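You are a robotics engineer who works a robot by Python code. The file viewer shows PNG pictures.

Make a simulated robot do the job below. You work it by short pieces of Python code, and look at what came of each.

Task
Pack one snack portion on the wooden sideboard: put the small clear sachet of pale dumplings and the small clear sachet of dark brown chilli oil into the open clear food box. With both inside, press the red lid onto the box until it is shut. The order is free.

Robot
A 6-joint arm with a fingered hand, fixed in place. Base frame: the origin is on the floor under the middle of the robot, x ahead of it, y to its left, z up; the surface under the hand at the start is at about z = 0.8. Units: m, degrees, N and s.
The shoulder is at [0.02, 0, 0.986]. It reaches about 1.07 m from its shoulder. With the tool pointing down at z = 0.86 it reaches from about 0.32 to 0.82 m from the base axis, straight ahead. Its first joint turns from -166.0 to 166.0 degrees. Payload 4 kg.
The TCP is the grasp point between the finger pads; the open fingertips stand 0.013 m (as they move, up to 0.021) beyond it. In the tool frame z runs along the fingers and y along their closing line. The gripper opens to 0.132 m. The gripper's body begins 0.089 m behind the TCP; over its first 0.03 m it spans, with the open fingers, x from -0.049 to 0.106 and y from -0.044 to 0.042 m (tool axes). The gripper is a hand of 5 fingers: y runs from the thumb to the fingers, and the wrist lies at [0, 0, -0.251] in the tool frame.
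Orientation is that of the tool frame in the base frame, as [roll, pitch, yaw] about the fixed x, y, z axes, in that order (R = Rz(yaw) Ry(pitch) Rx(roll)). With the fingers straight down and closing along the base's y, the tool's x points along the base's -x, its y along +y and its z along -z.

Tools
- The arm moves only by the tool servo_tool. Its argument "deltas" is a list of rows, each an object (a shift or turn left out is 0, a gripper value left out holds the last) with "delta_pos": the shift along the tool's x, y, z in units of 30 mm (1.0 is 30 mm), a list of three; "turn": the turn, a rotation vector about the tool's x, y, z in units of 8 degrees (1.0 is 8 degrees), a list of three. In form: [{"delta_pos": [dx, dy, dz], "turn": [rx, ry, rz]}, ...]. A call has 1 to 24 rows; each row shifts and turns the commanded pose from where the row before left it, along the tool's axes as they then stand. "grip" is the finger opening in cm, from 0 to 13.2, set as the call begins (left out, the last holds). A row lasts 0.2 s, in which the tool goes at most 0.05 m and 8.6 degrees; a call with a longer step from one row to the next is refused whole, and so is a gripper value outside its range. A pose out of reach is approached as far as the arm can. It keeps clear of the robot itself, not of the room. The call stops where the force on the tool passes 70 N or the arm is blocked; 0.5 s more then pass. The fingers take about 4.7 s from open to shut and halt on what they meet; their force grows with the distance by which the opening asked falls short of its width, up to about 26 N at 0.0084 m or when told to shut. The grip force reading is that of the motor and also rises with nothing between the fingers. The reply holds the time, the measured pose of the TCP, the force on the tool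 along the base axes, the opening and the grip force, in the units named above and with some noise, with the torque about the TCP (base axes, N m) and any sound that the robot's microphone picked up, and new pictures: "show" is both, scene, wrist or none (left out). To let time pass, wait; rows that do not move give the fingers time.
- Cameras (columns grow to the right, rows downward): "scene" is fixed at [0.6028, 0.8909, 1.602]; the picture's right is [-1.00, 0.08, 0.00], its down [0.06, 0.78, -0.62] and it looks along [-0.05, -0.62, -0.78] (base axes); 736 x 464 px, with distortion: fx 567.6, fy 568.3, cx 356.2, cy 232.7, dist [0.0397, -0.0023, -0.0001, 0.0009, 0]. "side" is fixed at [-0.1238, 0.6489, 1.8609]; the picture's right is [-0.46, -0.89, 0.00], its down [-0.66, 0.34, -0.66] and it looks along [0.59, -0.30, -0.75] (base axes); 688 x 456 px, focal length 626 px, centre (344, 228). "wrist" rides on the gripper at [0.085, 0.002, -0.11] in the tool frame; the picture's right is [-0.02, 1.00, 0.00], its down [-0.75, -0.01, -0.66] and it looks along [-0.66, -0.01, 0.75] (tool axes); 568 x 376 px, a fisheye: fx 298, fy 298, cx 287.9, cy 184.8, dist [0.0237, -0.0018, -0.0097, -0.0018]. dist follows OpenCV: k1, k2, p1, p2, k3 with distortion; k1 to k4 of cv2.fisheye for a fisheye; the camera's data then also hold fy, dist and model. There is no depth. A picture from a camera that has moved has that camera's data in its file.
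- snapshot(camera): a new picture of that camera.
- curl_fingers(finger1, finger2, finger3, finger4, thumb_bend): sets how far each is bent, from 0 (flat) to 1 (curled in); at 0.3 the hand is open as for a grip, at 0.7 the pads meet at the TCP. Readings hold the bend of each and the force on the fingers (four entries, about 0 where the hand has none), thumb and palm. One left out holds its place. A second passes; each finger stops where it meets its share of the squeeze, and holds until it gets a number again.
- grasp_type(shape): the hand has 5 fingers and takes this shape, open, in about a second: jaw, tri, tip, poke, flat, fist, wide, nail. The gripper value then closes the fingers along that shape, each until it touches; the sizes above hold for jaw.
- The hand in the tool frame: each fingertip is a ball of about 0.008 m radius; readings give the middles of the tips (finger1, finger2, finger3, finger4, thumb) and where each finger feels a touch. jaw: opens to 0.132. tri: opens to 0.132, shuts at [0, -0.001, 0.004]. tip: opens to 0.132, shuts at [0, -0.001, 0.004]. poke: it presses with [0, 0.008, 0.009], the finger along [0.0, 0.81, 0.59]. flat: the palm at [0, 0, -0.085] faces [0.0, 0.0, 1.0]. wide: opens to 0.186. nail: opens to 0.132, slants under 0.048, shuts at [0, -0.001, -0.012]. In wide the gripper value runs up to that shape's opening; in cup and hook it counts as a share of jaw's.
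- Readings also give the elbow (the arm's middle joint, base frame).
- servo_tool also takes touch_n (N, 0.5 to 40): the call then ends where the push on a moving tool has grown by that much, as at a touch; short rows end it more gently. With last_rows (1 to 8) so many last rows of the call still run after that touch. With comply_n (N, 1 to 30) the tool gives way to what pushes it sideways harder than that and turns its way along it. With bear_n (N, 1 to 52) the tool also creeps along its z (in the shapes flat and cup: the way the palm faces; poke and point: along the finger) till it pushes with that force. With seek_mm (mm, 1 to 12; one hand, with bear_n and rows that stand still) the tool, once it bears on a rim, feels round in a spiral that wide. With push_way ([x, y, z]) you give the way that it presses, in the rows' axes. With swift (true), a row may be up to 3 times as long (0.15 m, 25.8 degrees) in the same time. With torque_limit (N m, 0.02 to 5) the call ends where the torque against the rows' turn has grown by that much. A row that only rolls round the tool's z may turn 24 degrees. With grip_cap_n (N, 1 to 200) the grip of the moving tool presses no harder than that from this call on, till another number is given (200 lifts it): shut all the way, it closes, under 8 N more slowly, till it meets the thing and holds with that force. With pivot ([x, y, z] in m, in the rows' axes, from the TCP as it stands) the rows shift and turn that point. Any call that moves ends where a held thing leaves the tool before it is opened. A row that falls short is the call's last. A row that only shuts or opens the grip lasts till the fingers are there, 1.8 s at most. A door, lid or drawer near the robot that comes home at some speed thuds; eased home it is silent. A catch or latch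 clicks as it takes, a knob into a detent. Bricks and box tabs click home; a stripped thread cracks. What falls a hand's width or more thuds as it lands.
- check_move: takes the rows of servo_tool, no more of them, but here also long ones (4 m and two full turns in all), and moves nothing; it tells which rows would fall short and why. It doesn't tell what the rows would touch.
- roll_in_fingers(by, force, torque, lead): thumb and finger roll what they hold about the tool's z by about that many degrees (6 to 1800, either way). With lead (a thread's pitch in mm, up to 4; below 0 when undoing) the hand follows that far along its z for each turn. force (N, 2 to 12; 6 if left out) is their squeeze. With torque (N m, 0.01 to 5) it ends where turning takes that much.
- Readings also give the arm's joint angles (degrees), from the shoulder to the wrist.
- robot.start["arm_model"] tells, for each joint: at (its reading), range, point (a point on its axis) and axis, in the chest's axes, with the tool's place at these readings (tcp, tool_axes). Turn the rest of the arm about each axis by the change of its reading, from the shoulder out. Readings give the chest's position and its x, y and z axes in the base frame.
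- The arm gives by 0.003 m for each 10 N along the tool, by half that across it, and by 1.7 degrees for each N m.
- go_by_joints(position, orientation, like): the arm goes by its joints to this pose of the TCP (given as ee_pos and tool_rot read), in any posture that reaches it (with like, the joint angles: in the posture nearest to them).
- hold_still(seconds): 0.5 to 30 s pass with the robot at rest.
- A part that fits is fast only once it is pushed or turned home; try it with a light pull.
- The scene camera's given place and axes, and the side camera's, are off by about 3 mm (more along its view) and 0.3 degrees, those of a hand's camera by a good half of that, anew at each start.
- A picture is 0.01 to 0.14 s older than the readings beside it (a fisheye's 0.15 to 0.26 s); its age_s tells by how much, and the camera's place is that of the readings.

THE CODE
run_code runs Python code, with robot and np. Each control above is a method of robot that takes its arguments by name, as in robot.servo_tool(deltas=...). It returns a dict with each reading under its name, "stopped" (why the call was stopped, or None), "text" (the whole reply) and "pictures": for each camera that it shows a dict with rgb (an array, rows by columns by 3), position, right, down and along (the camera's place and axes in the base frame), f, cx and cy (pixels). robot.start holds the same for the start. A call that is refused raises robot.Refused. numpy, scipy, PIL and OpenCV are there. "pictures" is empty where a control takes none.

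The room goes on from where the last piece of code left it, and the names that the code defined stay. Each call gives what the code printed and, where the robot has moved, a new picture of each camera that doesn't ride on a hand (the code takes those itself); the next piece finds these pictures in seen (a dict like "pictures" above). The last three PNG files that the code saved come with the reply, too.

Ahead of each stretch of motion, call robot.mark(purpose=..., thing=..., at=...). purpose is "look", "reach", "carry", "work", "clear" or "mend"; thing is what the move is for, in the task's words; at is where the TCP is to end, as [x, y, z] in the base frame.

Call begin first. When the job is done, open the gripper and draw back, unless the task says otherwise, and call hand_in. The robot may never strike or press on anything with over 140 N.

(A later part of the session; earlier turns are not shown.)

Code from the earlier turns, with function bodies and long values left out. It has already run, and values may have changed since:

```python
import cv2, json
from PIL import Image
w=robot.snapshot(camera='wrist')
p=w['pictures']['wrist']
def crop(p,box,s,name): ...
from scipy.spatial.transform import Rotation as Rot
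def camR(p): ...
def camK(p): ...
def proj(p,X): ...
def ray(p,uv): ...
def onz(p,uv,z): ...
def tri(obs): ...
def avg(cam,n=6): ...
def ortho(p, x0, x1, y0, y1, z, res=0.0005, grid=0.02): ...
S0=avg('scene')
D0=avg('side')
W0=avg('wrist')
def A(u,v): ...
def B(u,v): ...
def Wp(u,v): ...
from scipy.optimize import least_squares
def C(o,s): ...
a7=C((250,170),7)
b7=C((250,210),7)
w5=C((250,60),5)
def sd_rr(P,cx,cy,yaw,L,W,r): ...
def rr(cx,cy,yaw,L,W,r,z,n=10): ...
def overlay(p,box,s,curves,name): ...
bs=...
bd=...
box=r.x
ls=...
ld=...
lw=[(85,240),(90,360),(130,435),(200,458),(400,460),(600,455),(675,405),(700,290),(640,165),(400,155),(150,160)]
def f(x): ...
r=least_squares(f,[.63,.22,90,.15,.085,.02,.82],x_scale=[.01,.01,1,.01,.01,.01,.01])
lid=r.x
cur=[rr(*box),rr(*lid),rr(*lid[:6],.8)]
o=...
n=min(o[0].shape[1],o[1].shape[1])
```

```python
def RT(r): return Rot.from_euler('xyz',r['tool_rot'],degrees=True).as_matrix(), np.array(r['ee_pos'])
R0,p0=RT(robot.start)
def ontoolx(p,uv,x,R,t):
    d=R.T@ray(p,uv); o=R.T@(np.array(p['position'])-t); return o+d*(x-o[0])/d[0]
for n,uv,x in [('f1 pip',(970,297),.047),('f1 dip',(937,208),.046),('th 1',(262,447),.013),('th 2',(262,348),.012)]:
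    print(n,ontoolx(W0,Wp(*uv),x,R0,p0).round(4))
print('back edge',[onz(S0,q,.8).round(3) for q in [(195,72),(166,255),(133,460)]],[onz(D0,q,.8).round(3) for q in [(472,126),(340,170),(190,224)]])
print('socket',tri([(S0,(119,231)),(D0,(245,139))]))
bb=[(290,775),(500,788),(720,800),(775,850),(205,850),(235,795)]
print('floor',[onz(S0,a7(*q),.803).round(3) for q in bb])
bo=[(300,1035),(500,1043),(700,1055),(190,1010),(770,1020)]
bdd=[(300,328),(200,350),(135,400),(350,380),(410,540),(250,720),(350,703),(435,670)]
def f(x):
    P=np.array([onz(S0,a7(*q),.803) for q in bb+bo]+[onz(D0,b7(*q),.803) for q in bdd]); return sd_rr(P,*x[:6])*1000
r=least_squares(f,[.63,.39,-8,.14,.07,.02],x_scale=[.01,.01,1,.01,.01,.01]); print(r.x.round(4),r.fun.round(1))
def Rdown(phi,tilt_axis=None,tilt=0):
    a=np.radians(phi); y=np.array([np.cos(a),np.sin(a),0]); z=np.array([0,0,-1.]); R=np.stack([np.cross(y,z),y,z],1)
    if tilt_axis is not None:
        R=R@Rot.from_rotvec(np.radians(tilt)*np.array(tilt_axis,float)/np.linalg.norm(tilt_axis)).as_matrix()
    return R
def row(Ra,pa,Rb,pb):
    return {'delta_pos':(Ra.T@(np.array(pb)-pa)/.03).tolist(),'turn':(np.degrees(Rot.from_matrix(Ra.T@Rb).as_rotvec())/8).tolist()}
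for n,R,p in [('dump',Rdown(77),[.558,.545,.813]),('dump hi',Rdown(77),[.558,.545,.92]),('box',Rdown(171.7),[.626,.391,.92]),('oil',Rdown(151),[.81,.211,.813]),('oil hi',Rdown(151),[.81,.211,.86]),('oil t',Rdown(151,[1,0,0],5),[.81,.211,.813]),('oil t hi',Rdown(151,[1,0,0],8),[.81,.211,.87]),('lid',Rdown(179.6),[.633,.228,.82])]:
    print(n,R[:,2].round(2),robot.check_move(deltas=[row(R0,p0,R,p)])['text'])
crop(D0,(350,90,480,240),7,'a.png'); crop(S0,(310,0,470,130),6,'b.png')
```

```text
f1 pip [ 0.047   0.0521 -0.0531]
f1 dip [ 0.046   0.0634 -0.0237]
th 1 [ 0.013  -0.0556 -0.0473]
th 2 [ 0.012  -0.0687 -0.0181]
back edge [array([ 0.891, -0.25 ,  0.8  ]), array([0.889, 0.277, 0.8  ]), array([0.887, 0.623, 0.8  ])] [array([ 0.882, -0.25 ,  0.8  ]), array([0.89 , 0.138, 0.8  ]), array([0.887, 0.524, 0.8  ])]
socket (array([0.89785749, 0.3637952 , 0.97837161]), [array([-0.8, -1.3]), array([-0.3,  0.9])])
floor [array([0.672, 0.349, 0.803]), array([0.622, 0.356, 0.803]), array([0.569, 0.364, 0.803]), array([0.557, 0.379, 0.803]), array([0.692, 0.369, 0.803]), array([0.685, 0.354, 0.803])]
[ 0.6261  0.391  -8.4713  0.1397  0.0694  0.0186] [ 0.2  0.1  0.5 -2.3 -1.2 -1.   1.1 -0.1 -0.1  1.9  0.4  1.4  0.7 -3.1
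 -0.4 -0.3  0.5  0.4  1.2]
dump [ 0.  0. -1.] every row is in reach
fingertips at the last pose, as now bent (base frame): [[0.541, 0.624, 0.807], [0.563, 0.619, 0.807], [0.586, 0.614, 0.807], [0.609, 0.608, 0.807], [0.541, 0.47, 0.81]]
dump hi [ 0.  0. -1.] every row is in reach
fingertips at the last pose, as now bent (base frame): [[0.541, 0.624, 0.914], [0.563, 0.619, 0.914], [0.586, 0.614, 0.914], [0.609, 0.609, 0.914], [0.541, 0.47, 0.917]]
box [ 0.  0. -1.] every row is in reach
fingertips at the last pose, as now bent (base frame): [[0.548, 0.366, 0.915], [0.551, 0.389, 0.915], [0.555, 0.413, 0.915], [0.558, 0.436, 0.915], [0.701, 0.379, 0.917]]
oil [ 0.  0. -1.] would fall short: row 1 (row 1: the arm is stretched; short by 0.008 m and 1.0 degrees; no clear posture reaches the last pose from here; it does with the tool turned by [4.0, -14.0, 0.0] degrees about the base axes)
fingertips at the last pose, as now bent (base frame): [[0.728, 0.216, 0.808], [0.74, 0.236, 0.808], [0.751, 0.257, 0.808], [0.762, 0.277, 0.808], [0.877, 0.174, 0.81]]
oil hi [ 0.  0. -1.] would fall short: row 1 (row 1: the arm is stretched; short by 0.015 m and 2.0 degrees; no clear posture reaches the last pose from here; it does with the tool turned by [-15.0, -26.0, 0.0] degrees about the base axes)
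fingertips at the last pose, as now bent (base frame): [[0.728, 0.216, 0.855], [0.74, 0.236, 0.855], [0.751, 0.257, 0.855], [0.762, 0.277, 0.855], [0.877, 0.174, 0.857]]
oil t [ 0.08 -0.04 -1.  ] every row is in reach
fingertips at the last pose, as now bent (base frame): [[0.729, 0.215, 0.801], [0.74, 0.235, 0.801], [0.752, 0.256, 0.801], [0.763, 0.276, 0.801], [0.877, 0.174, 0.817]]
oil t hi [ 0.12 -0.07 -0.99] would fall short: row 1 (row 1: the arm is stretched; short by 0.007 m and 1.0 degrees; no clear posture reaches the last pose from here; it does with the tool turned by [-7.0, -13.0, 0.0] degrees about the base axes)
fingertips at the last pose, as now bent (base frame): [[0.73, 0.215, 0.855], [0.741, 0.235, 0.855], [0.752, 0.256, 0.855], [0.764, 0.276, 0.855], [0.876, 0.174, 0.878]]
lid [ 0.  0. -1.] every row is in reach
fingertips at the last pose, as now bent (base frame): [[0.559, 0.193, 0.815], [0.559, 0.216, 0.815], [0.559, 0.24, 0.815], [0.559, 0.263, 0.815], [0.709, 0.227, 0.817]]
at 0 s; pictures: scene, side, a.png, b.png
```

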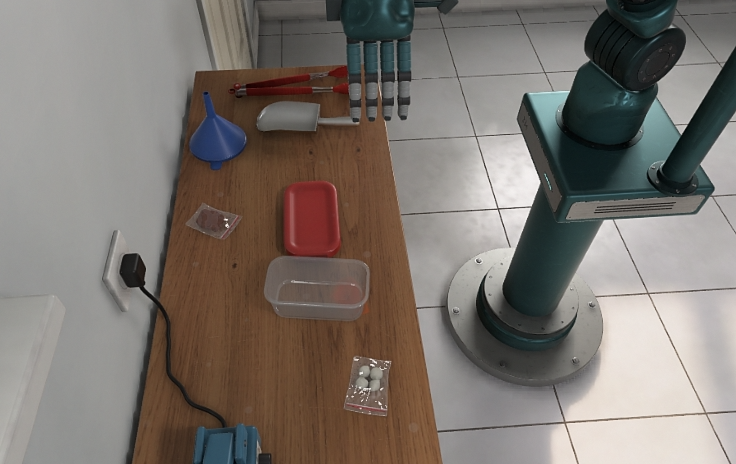

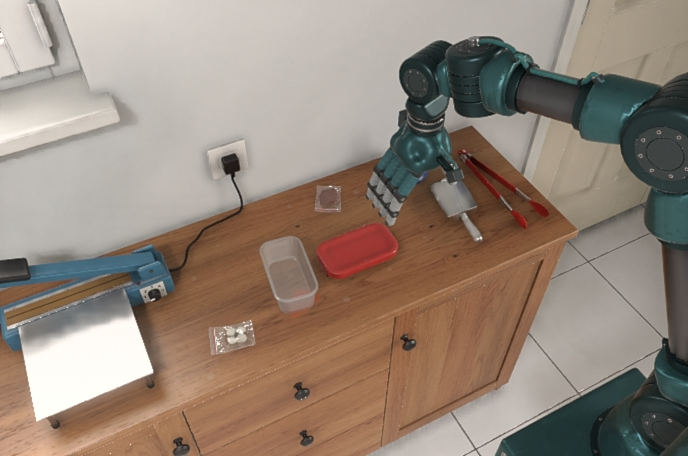

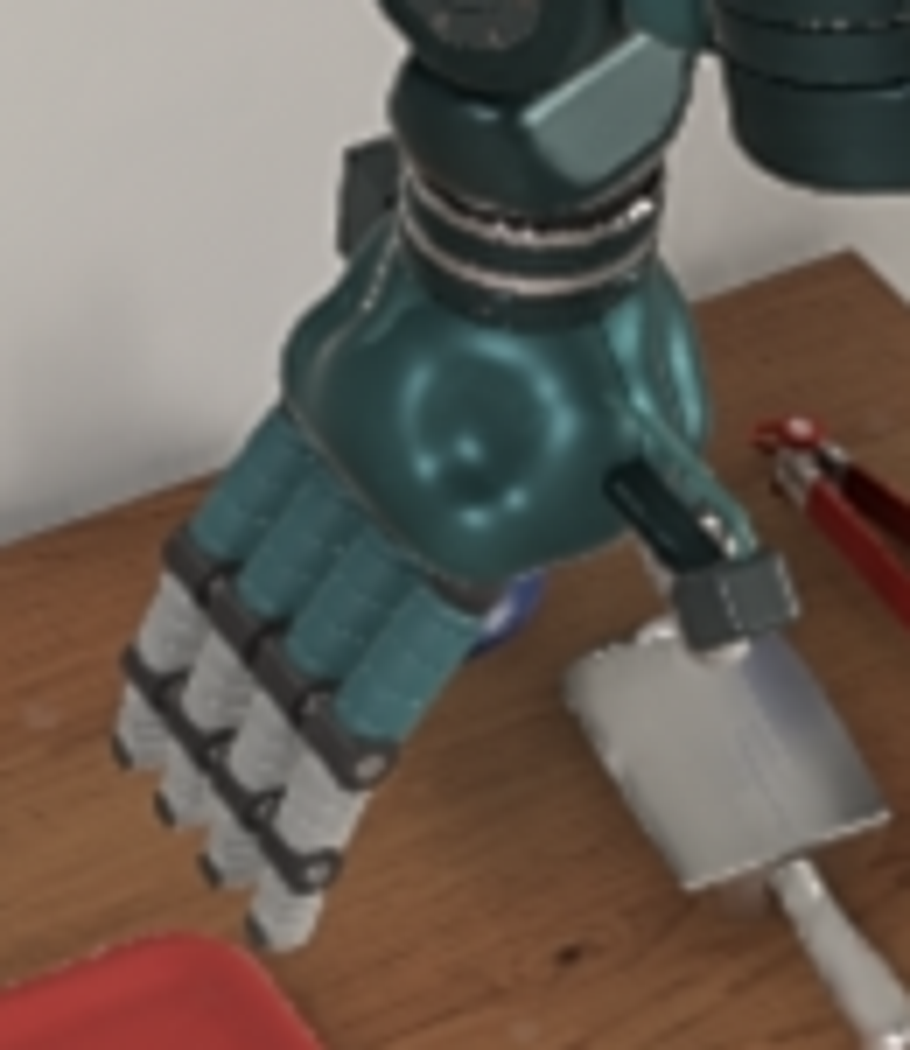

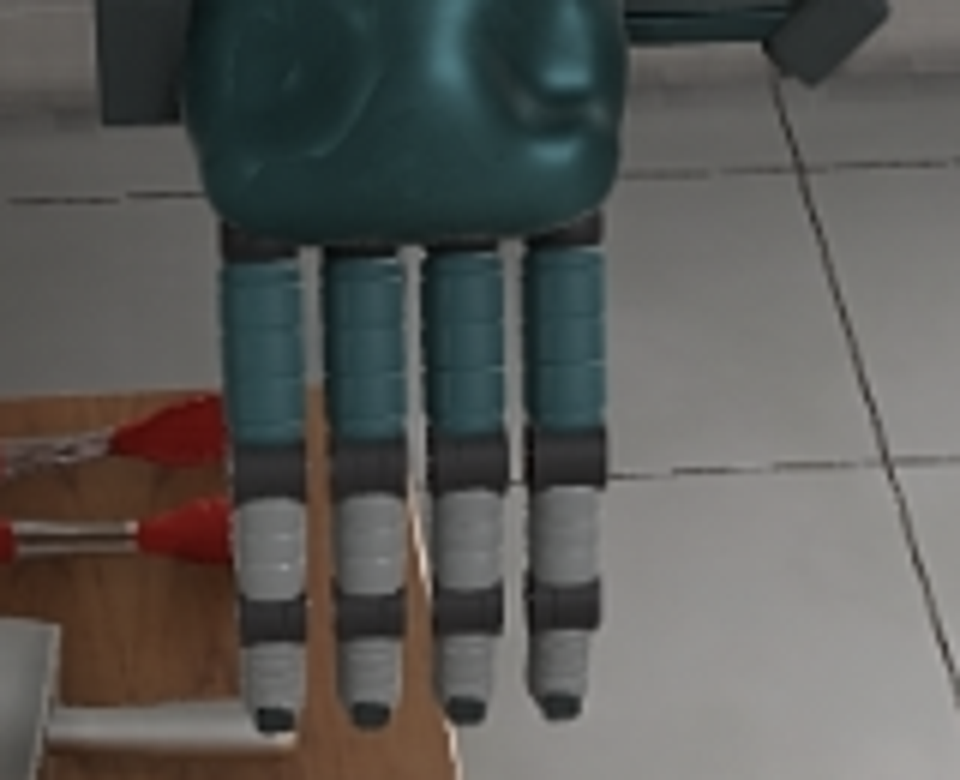

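```python
from scipy.interpolate import CubicSpline, PchipInterpolator
from scipy.spatial.transform import Slerp
cur={'R':R0.copy(),'p':p0.copy(),'r':robot.start}
def upd(r,R=None,p=None,quiet=False):
    Rm,pm=RT(r); cur['r']=r
    if R is not None and not r['stopped']: cur['R'],cur['p']=R,np.array(p,float)
    elif r['stopped']: cur['R'],cur['p']=Rm,pm
    if not quiet:
        print(r['text']); print('cmd-meas mm',((cur['p']-pm)*1000).round(1),'deg',np.degrees(Rot.from_matrix(cur['R']@Rm.T).as_rotvec()).round(2))
    return r
def bez(P,t):
    P=[np.array(x,float) for x in P]
    while len(P)>1: P=[a*(1-t)+b*t for a,b in zip(P[:-1],P[1:])]
    return P[0]
def ease(n,a=.25,b=.3):
    t=(np.arange(n)+.5)/n; v=np.minimum(1,np.minimum(t/a if a else 1,(1-t)/b if b else 1)); v=v*np.ones(n)
    return np.cumsum(v)/v.sum()
def curve(ctrl,Rb,n,rot=(0,1),a=.25,b=.3,Ra=None,pa=None):
    Ra=cur['R'] if Ra is None else Ra; pa=cur['p'] if pa is None else pa
    P=[pa]+list(ctrl); ts=np.linspace(0,1,300); Q=np.array([bez(P,t) for t in ts])
    L=np.r_[0,np.cumsum(np.linalg.norm(np.diff(Q,axis=0),axis=1))]+ts*1e-9; L/=L[-1]
    rv=Rot.from_matrix(Ra.T@Rb).as_rotvec(); out=[]
    for s in ease(n,a,b):
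        u=np.clip((s-rot[0])/(rot[1]-rot[0]),0,1)
        out.append((Ra@Rot.from_rotvec(rv*u).as_matrix(),bez(P,np.interp(s,L,ts))))
    return out
def torows(poses):
    rows=[]; Ra,pa=cur['R'],cur['p']
    for R,p in poses: rows.append(row(Ra,pa,R,p)); Ra,pa=R,np.array(p)
    return rows
def chk(poses):
    rows=torows(poses)
    print(len(rows),'max step',max(np.linalg.norm(x['delta_pos']) for x in rows)*.03,max(np.linalg.norm(x['turn']) for x in rows)*8)
    t=robot.check_move(deltas=rows)['text']; print(t); return t.startswith('every')
def go(poses,**k):
    r=robot.servo_tool(deltas=torows(poses),**k); return upd(r,*poses[-1])
def tips(r):
    R,p=RT(r); return np.array(r['fingertips'])@R.T+p
def big(p,name='w.png',s=2): crop(p,(0,0,p['rgb'].shape[1],p['rgb'].shape[0]),s,name)
robot.mark(purpose='reach',thing='sachet of pale dumplings',at=[.558,.545,.815])
r=robot.grasp_type(shape='tri'); upd(r)
P=curve([[.55,.46,1.05],[.558,.545,1.0],[.558,.545,.875]],Rdown(77),16)
if chk(P): r=go(P,grip=10.4)
W1=avg('wrist',3); big(W1)
crop(avg('scene',2),(270,190,470,440),4,'a.png'); crop(avg('side',2),(140,190,340,380),5,'b.png')
```

```text
clock: 0.9
ee_pos: [0.5179, 0.1753, 1.0685]
tool_rot: [179.9, 0.0, 180.0]
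force: [-0.4, 0.0, -0.1]
torque: [0.0, -0.01, 0.04]
opening: 0.1317
grip_force: 0.0
shape: tri
bend: [0.03, 0.3, 0.3, 0.03, 0.29]
finger forces: [0.0, 0.1, 0.0, 0.1, 0.0, 0.0]
fingertips: [[0.0353, 0.1012, -0.0113], [0.0122, 0.0738, 0.0049], [-0.0117, 0.0745, 0.005], [-0.0346, 0.1011, -0.0113], [0.0001, -0.0752, 0.0029]]
joint angles: [-19.3, 18.0, 0.0, 92.3, -0.1, 69.8, -70.6]
elbow: [0.1872, 0.0587, 1.4056]
chest position: [0.0003, -0.0001, 0.9861]
chest axes: [[1.0, 0.0, 0.0], [0.0, 1.0, 0.0], [0.0, 0.0, 1.0]]
cmd-meas mm [-0.1  0.2  0. ] deg [0. 0. 0.]
16 max step 0.04030744277146521 1.1203202549356184
every row is in reach
fingertips at the last pose, as now bent (base frame): [[0.546, 0.651, 0.885], [0.563, 0.619, 0.869], [0.586, 0.614, 0.869], [0.615, 0.635, 0.885], [0.541, 0.47, 0.872]]
clock: 4.5
ee_pos: [0.5577, 0.5441, 0.8737]
tool_rot: [-179.7, -0.1, 167.0]
force: [0.1, 1.3, -0.2]
torque: [0.01, 0.02, 0.03]
opening: 0.1038
grip_force: 0.1
shape: tri
bend: [0.01, 0.39, 0.39, 0.01, 0.39]
finger forces: [0.0, 0.1, 0.0, 0.0, 0.0, 0.0]
fingertips: [[0.0353, 0.1033, -0.0115], [0.0117, 0.0602, 0.0053], [-0.0124, 0.0599, 0.0045], [-0.0349, 0.1027, -0.0124], [-0.0001, -0.0617, 0.003]]
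joint angles: [-45.3, 59.2, 0.0, 46.5, 0.2, 74.5, -31.8]
elbow: [0.3078, 0.2917, 1.1847]
joints allow a turn about the tool's z of: [200.0, -140.0]
chest position: [0.0003, -0.0001, 0.9861]
chest axes: [[1.0, 0.0, 0.0], [0.0, 1.0, 0.0], [0.0, 0.0, 1.0]]
cmd-meas mm [0.3 0.9 1.3] deg [ 0.27 -0.16 -0.  ]
at 4 s; pictures: scene, side, w.png, a.png, b.png
```

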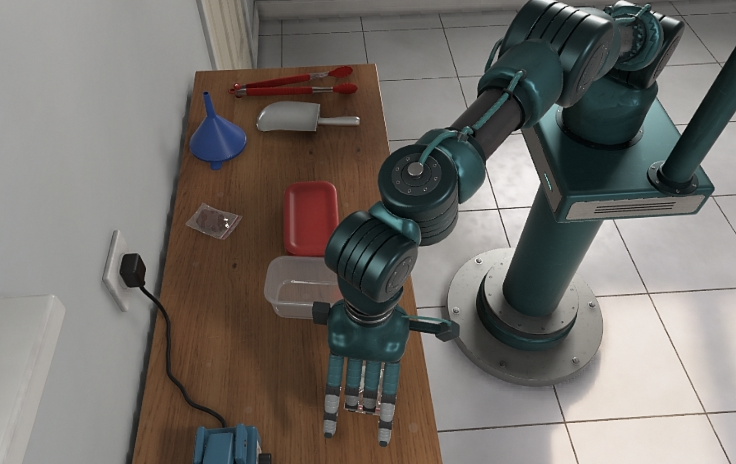

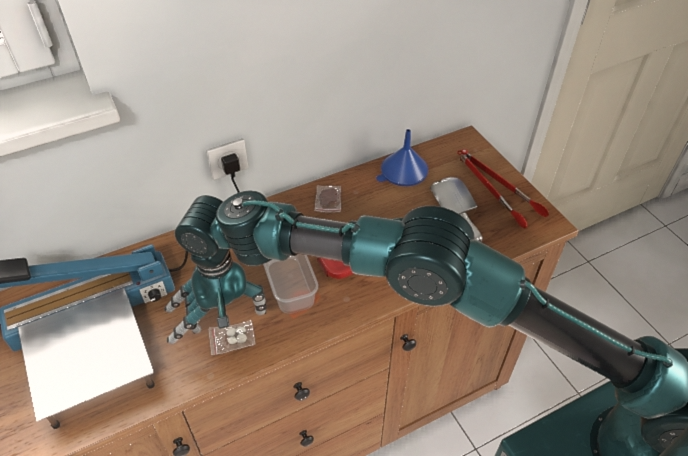

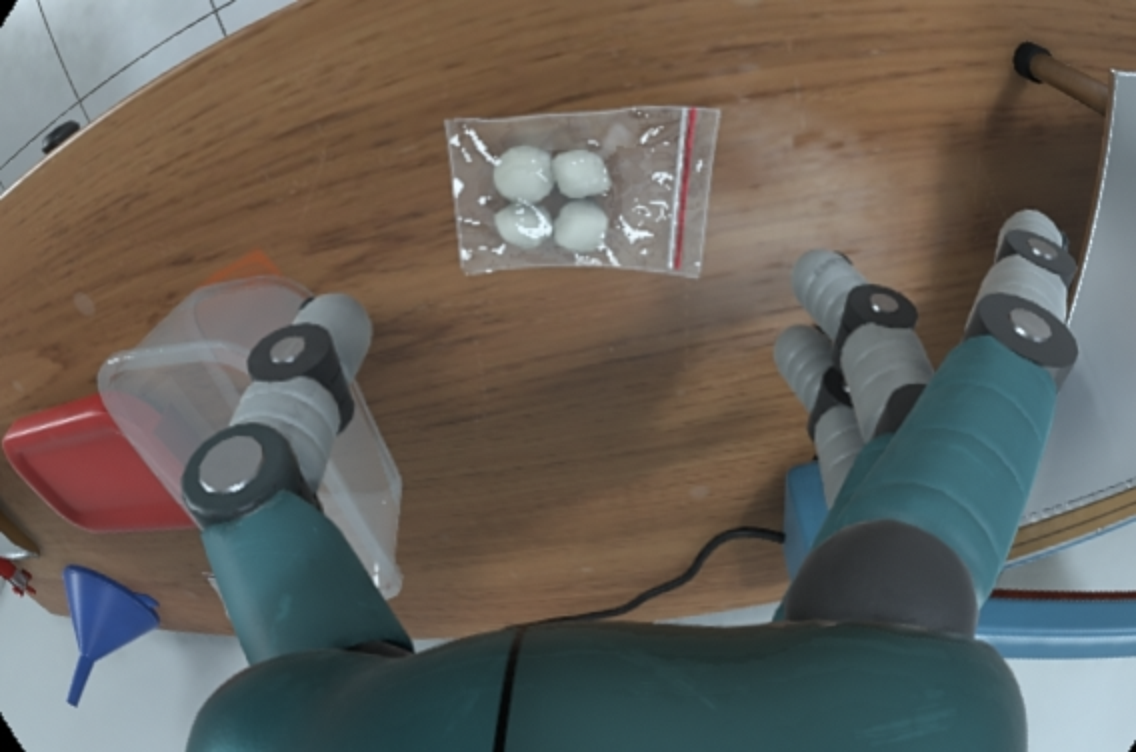

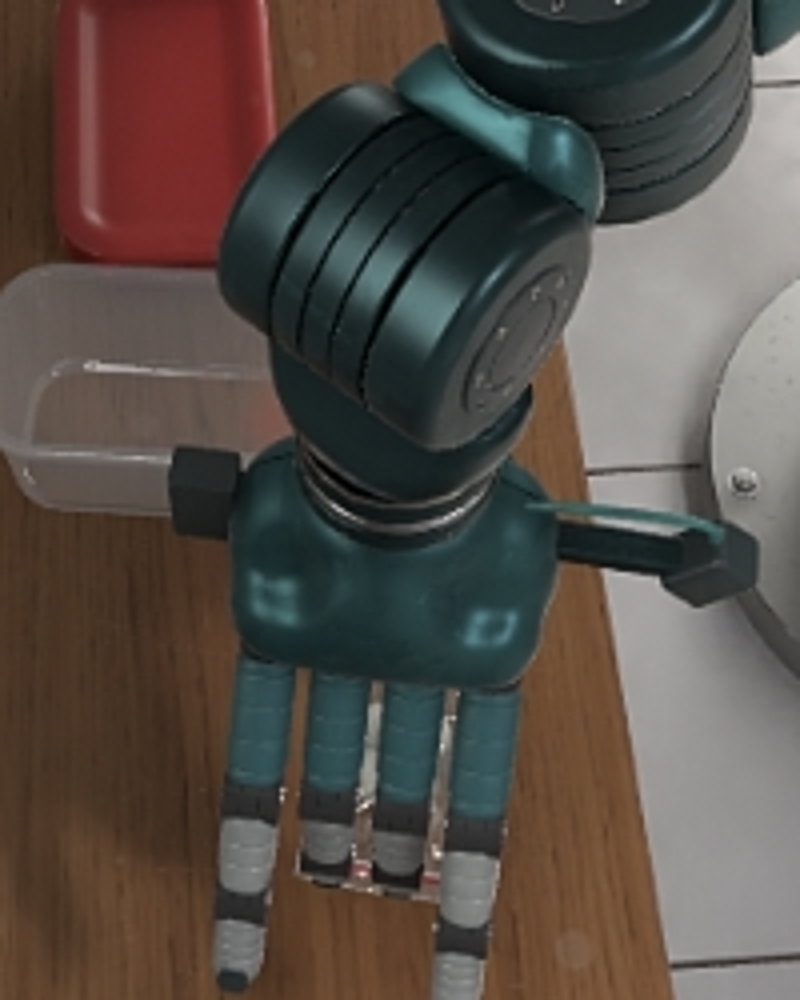

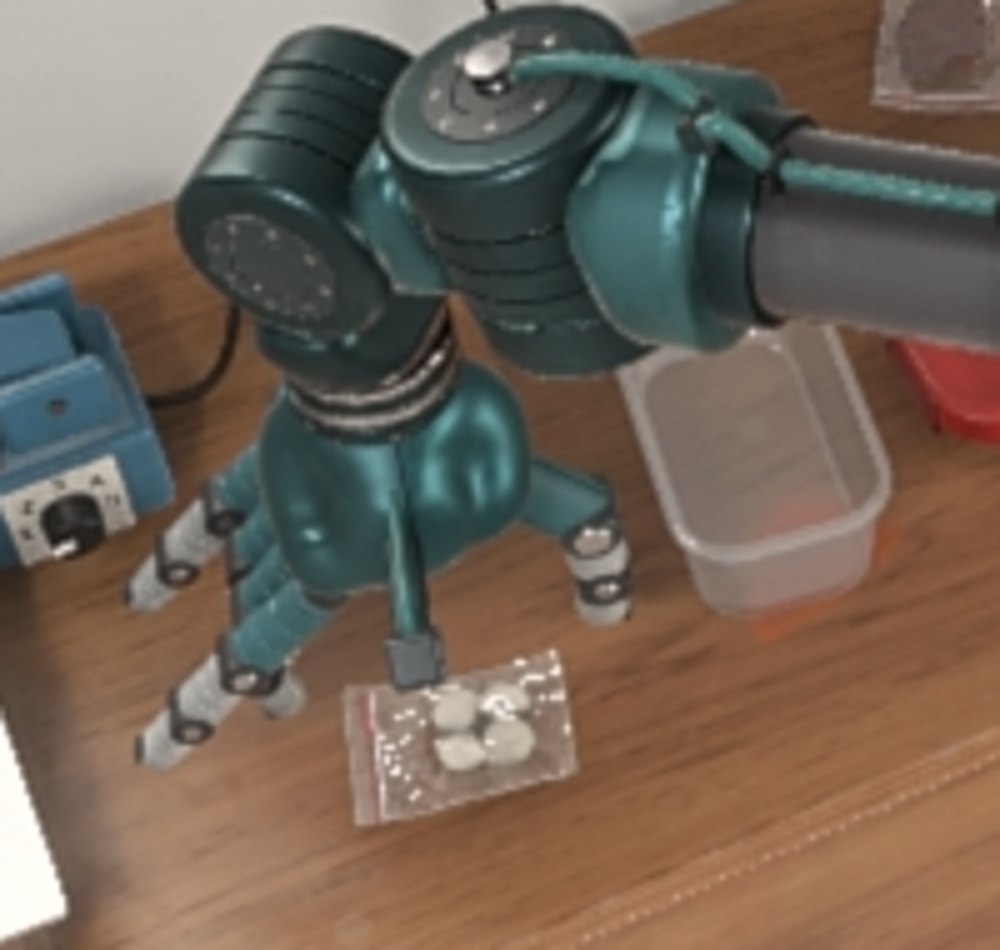

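```python
R1,p1=RT(cur['r'])
for a,b,c in [((737,785),(305,750),(464,275)),((886,803),(326,872),(446,119)),((866,1024),(107,924),(720,109)),((697,995),(96,787),(699,278))]:
    X,e=tri([(S0,A(*a)),(D0,B(*b)),(W1,Wp(*c))]); print(X.round(4),e, onz(W1,Wp(*c),.809).round(4),(R1.T@(onz(W1,Wp(*c),.809)-p1)).round(4))
for n,uv,x in [('f1 pip',(1029,325),.046),('f1 dip',(1042,251),.045),('f2 dip',(883,302),.022),('th 1',(231,464),.013),('th 2',(288,349),.012)]:
    print(n,ontoolx(W1,Wp(*uv),x,R1,p1).round(4))
crop(W1,(205,40,375,155),7,'w.png')
overlay(W1,(0,110,220,320),5,[rr(*box),rr(*lid),rr(.6261,.391,-8.4,.1397,.0694,.0186,.803)],'a.png');
```

```text
[0.5759 0.497  0.8056] [array([0.4, 0.3]), array([0.5, 1. ]), array([0.5, 3.8])] [0.5709 0.4991 0.809 ] [-0.0231 -0.0406  0.0649]
[0.5193 0.5111 0.8088] [array([1.1, 0.8]), array([0.1, 0.6]), array([-1. ,  4.8])] [0.5165 0.5128 0.809 ] [ 0.033  -0.0394  0.065 ]
[0.5364 0.5933 0.8079] [array([0.9, 0.2]), array([0.4, 0.7]), array([0.8, 4.2])] [0.5332 0.593  0.809 ] [0.0347 0.0425 0.0645]
[0.5965 0.5776 0.8068] [array([0.2, 0.1]), array([0.2, 1.2]), array([-0.2,  3.7])] [0.5919 0.578  0.809 ] [-0.0258  0.0411  0.0644]
f1 pip [ 0.046   0.0594 -0.0579]
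f1 dip [ 0.045   0.0804 -0.035 ]
f2 dip [ 0.022   0.0607 -0.0188]
th 1 [ 0.013  -0.0613 -0.0509]
th 2 [ 0.012  -0.0624 -0.018 ]
at 4 s; pictures: w.png, a.png
```

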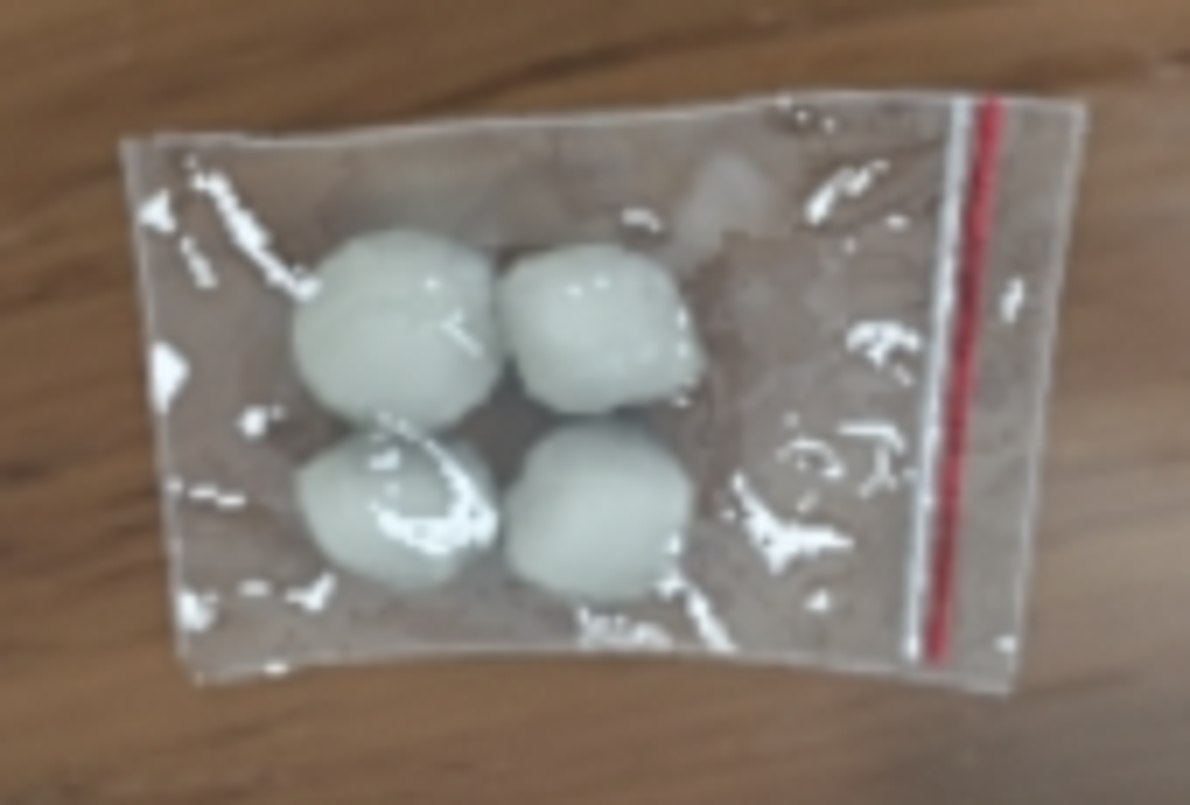

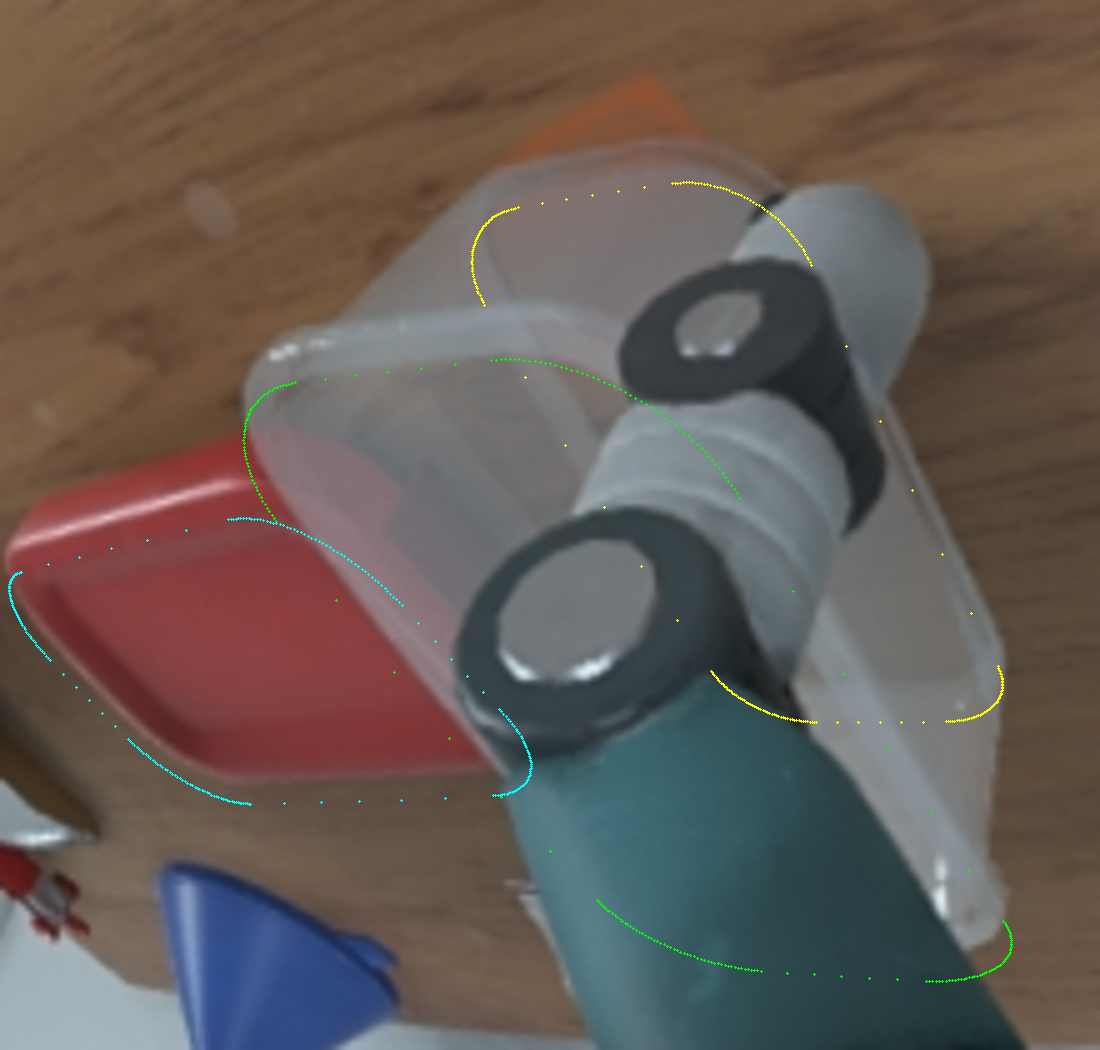

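```python
robot.mark(purpose='reach',thing='sachet of pale dumplings',at=[.5545,.546,.813])
Rg=Rdown(77.5)
go(curve([[.5545,.5462,.85],[.5545,.5462,.822]],Rg,4,a=.3,b=.4))
r=go(curve([[.5545,.5462,.809]],Rg,7,a=0,b=0),touch_n=2.5)
W2=avg('wrist',3); big(W2); print(tips(r).round(4))
```

```text
clock: 5.7
ee_pos: [0.5536, 0.5455, 0.8217]
tool_rot: [-179.8, -0.1, 167.6]
force: [-0.8, -0.3, -0.5]
torque: [-0.03, 0.0, 0.0]
opening: 0.1038
grip_force: 0.1
shape: tri
bend: [0.01, 0.39, 0.39, 0.01, 0.39]
finger forces: [0.0, 0.0, 0.0, 0.1, 0.1, 0.0]
fingertips: [[0.0353, 0.1033, -0.0115], [0.0117, 0.0602, 0.0053], [-0.0124, 0.0599, 0.0045], [-0.0349, 0.1027, -0.0124], [-0.0001, -0.0617, 0.003]]
joint angles: [-45.6, 61.2, 0.0, 50.7, 0.1, 68.3, -32.0]
elbow: [0.3138, 0.3017, 1.1705]
joints allow a turn about the tool's z of: [200.0, -140.0]
chest position: [0.0003, -0.0001, 0.9861]
chest axes: [[1.0, 0.0, 0.0], [0.0, 1.0, 0.0], [0.0, 0.0, 1.0]]
cmd-meas mm [0.9 0.7 0.3] deg [ 0.17 -0.14 -0.1 ]
clock: 7.3
ee_pos: [0.5549, 0.5457, 0.8139]
tool_rot: [-179.9, -0.1, 167.6]
force: [0.1, 1.0, 0.7]
torque: [-0.01, -0.03, 0.01]
opening: 0.1038
grip_force: 0.1
shape: tri
bend: [0.01, 0.38, 0.38, 0.01, 0.39]
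finger forces: [0.0, 0.0, 0.1, 0.0, 0.0, 0.1]
fingertips: [[0.0353, 0.1033, -0.0115], [0.0117, 0.0602, 0.0053], [-0.0124, 0.0599, 0.0045], [-0.0349, 0.1027, -0.0124], [-0.0001, -0.0617, 0.003]]
joint angles: [-45.6, 61.7, 0.0, 50.9, 0.0, 67.5, -32.0]
elbow: [0.3137, 0.3018, 1.1648]
joints allow a turn about the tool's z of: [200.0, -140.0]
chest position: [0.0003, -0.0001, 0.9861]
chest axes: [[1.0, 0.0, 0.0], [0.0, 1.0, 0.0], [0.0, 0.0, 1.0]]
stopped in row 6: the force on the tool changed by as much as was asked; the commanded pose now lies on the row's line, as far along as the tool got
cmd-meas mm [0. 0. 0.] deg [0. 0. 0.]
[[0.5426 0.6542 0.8253]
 [0.5564 0.607  0.8085]
 [0.5799 0.6015 0.8093]
 [0.6111 0.6385 0.8261]
 [0.5417 0.4854 0.811 ]]
at 7 s; pictures: scene, side, w.png
```

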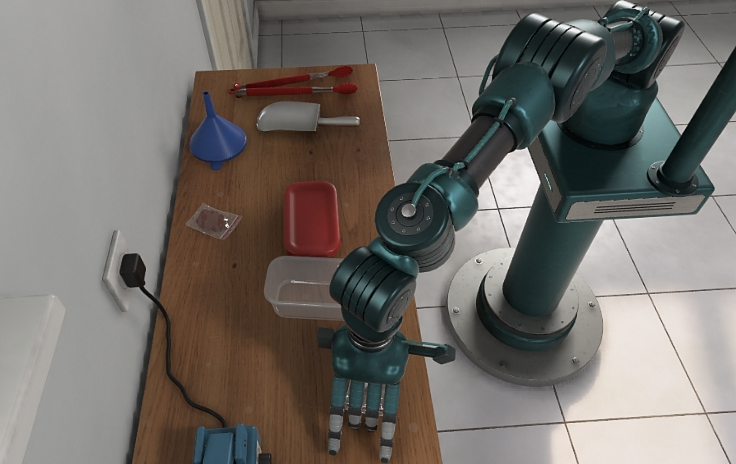

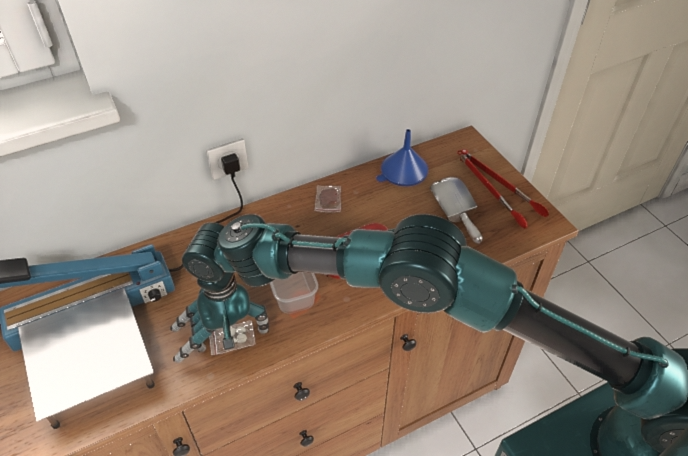

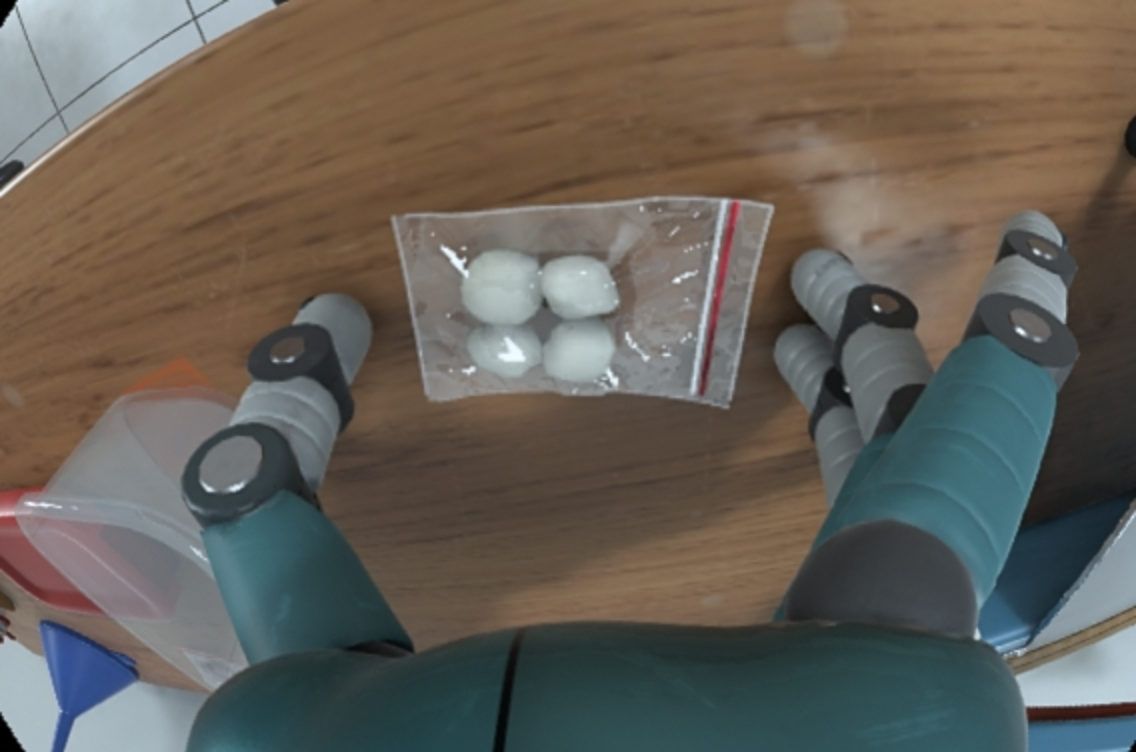

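```python
r2=cur['r']
r=go([(cur['R'],cur['p'])]*2,grip=0,grip_cap_n=7)
W3=avg('wrist',2); big(W3); print(tips(r).round(4))
```

```text
clock: 13.1
ee_pos: [0.5547, 0.5444, 0.8153]
tool_rot: [-179.8, 0.0, 167.6]
force: [-0.2, -1.4, 2.6]
mean force: [0.09, 0.15, 2.21]
torque: [-0.08, 0.01, 0.01]
opening: 0.0003
grip_force: 7.2
shape: tri
bend: [0.1, 0.72, 0.72, 0.1, 0.68]
finger forces: [0.0, 0.0, 0.1, 0.1, 3.3, 0.0]
fingertips: [[0.0348, 0.0945, -0.0058], [0.0122, 0.0005, 0.0057], [-0.0121, 0.0018, 0.0055], [-0.0348, 0.0937, -0.0044], [0.0003, -0.0154, 0.0045]]
touch: [-, -, -, -, [-0.0007, -0.0174, 0.015]]
joint angles: [-45.6, 61.7, 0.0, 50.7, 0.2, 67.8, -32.1]
elbow: [0.3137, 0.3018, 1.1648]
joints allow a turn about the tool's z of: [200.0, -140.0]
chest position: [0.0003, -0.0001, 0.9861]
chest axes: [[1.0, 0.0, 0.0], [0.0, 1.0, 0.0], [0.0, 0.0, 1.0]]
cmd-meas mm [ 0.2  1.3 -1.4] deg [ 0.12  0.08 -0.  ]
[[0.541  0.6442 0.8208]
 [0.5429 0.5475 0.8096]
 [0.5669 0.5435 0.8098]
 [0.6088 0.6285 0.8194]
 [0.5511 0.5294 0.8109]]
at 13 s; pictures: scene, side, w.png
```

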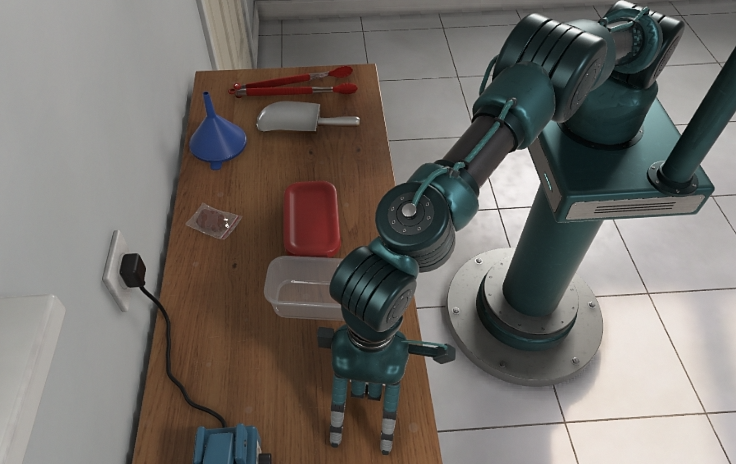

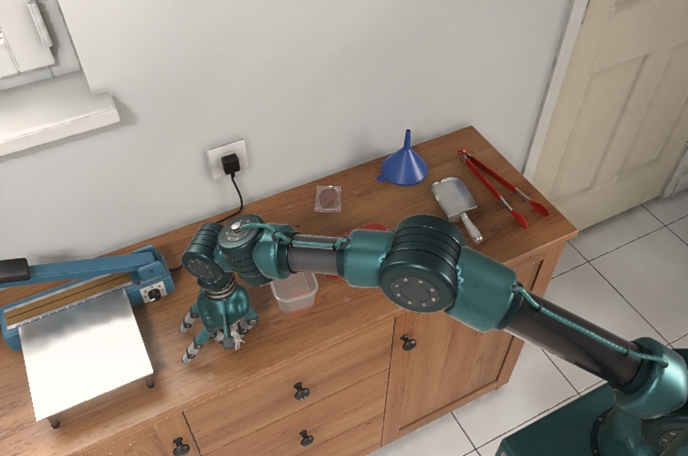

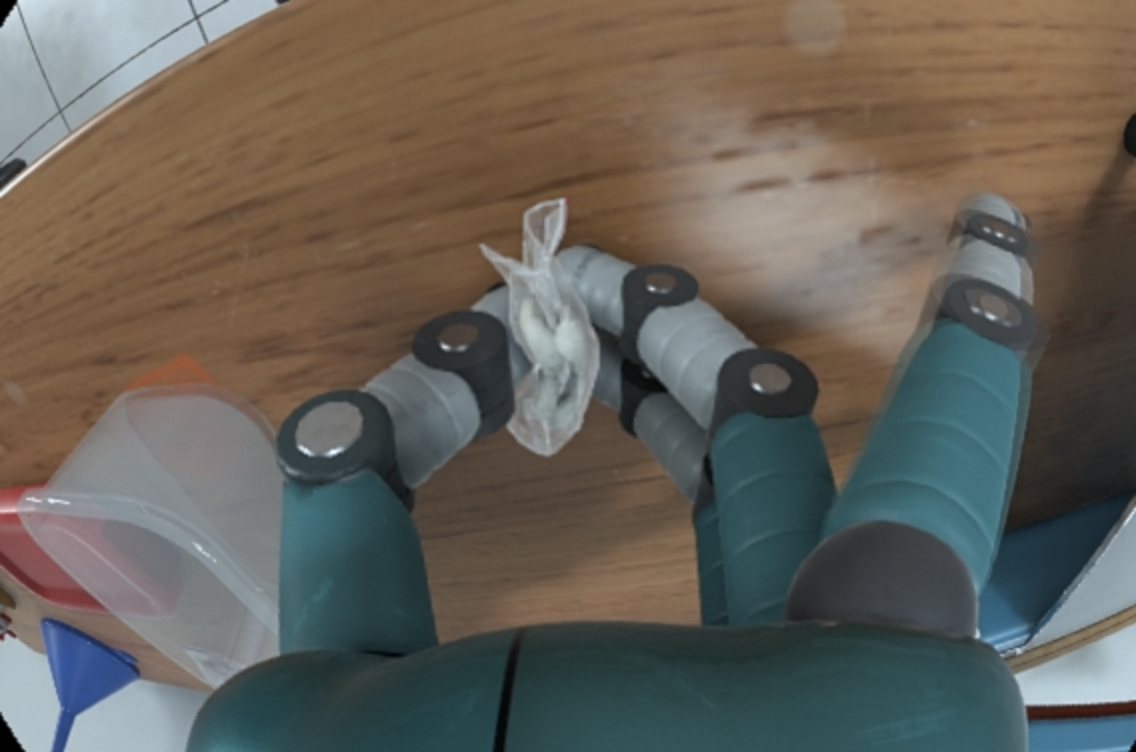

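```python
robot.mark(purpose='carry',thing='sachet of pale dumplings',at=[.603,.394,.828])
r=go(curve([[.555,.545,.885]],cur['R'],7,a=.5,b=.2))
W4=avg('wrist',2); big(W4)
crop(avg('side',2),(140,190,340,380),5,'b.png')
```

```text
clock: 15.3
ee_pos: [0.5552, 0.5452, 0.8843]
tool_rot: [-179.9, -0.1, 167.6]
force: [0.4, -0.1, -0.9]
torque: [0.02, -0.01, 0.02]
opening: 0.0003
grip_force: 6.9
shape: tri
bend: [0.26, 0.72, 0.72, 0.27, 0.68]
finger forces: [0.0, 0.1, 0.1, 0.0, 0.0, 0.0]
fingertips: [[0.0355, 0.0785, 0.0034], [0.0117, 0.0022, 0.0061], [-0.0121, 0.0018, 0.0055], [-0.0352, 0.0772, 0.0036], [-0.0003, -0.0154, 0.0029]]
joint angles: [-45.6, 58.4, 0.0, 46.7, 0.1, 75.1, -32.0]
elbow: [0.3046, 0.2921, 1.1891]
joints allow a turn about the tool's z of: [200.0, -140.0]
chest position: [0.0003, -0.0001, 0.9861]
chest axes: [[1.0, 0.0, 0.0], [0.0, 1.0, 0.0], [0.0, 0.0, 1.0]]
cmd-meas mm [-0.2 -0.2  0.7] deg [0. 0. 0.]
at 16 s; pictures: scene, side, w.png, b.png
```

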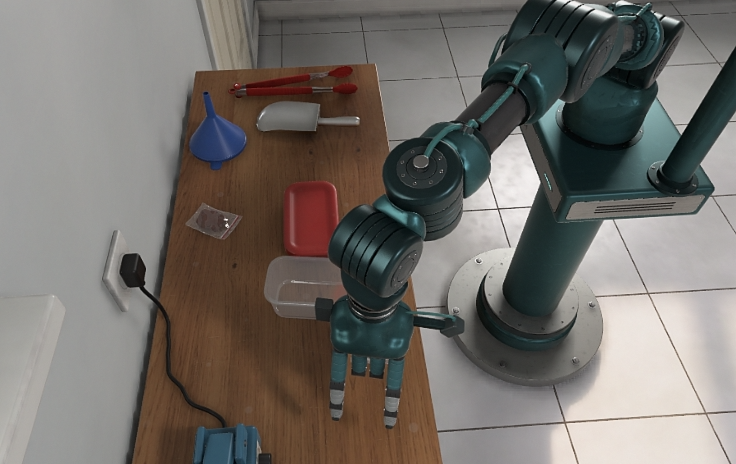

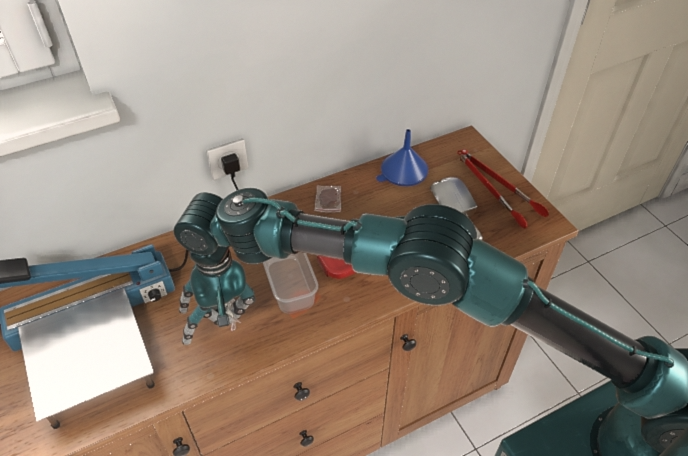

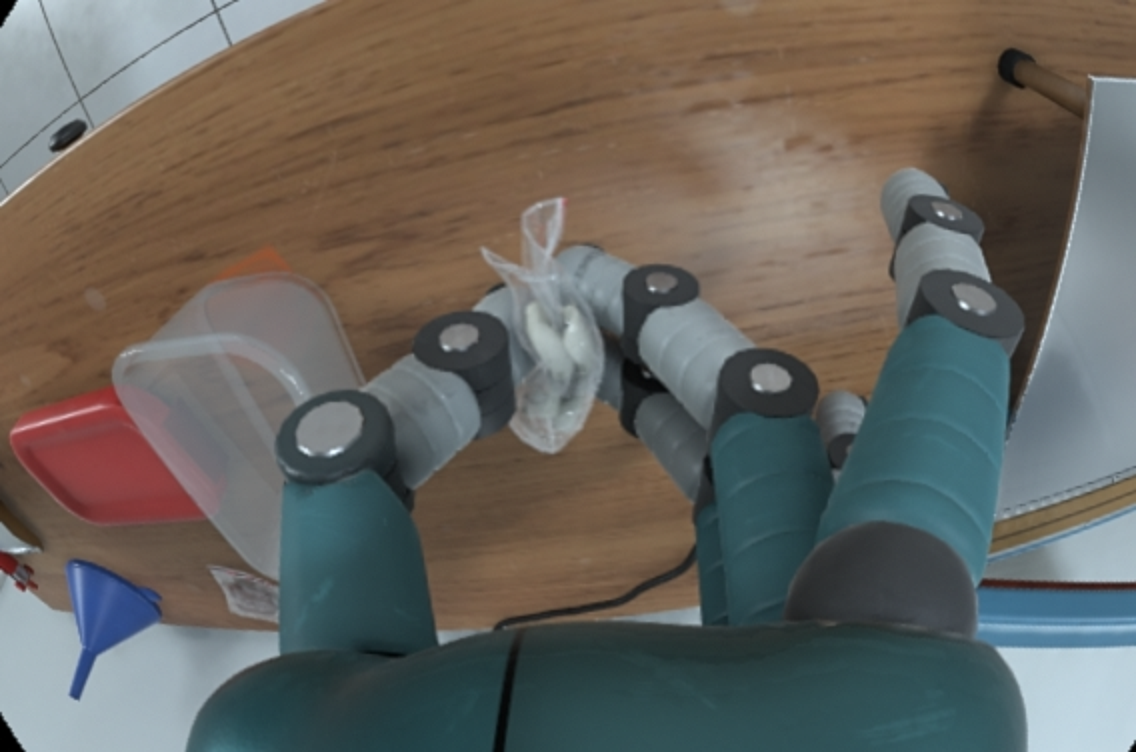

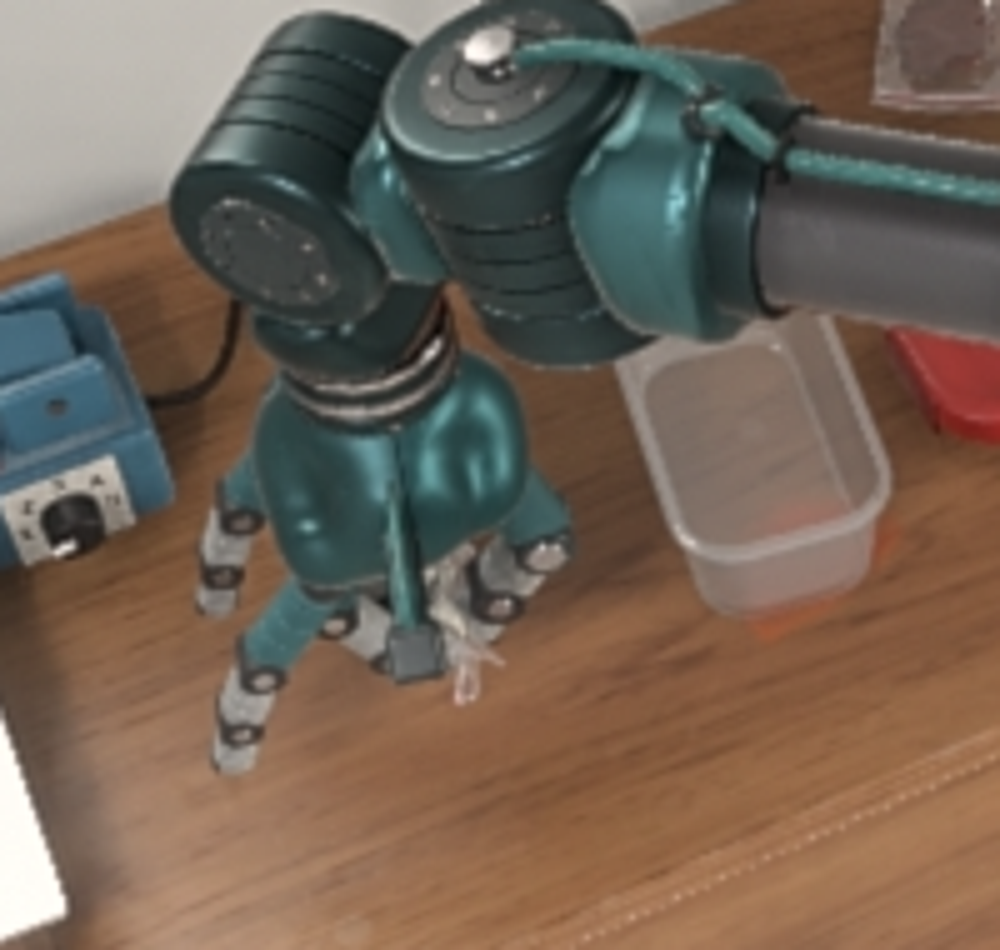

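```python
r4=cur['r']
ub=np.array([np.cos(np.radians(171.7)),np.sin(np.radians(171.7)),0]); bc=np.array([.623,.3915,0])
Rb=Rdown(171.7,[1,0,0],-17); print(Rb)
pb=bc+ub*.022+[0,0,.895]
P=curve([[.555,.53,.92],[.59,.42,.92],pb],Rb,17,a=.2,b=.3)
if chk(P): r=go(P)
W5=avg('wrist',3); big(W5); r5=r
S5=avg('scene',3); D5=avg('side',3)
crop(S5,(230,150,430,340),5,'a.png'); crop(D5,(200,150,400,340),5,'b.png')
```

```text
[[-0.1443562  -0.94628822 -0.28930934]
 [-0.98952579  0.13804852  0.04220567]
 [ 0.          0.2923717  -0.95630476]]
17 max step 0.013235814987834939 7.4574425617457605
would fall short: row 10, 12, 13 (row 10: the arm can't take that pose from this posture; short by 0.013 m and 8.0 degrees; another posture of the arm reaches the last pose)
fingertips at the last pose, as now bent (base frame): [[0.52, 0.371, 0.914], [0.595, 0.383, 0.89], [0.598, 0.407, 0.89], [0.531, 0.44, 0.914], [0.614, 0.392, 0.888]]
at 16 s; pictures: scene, side, w.png, a.png, b.png
```

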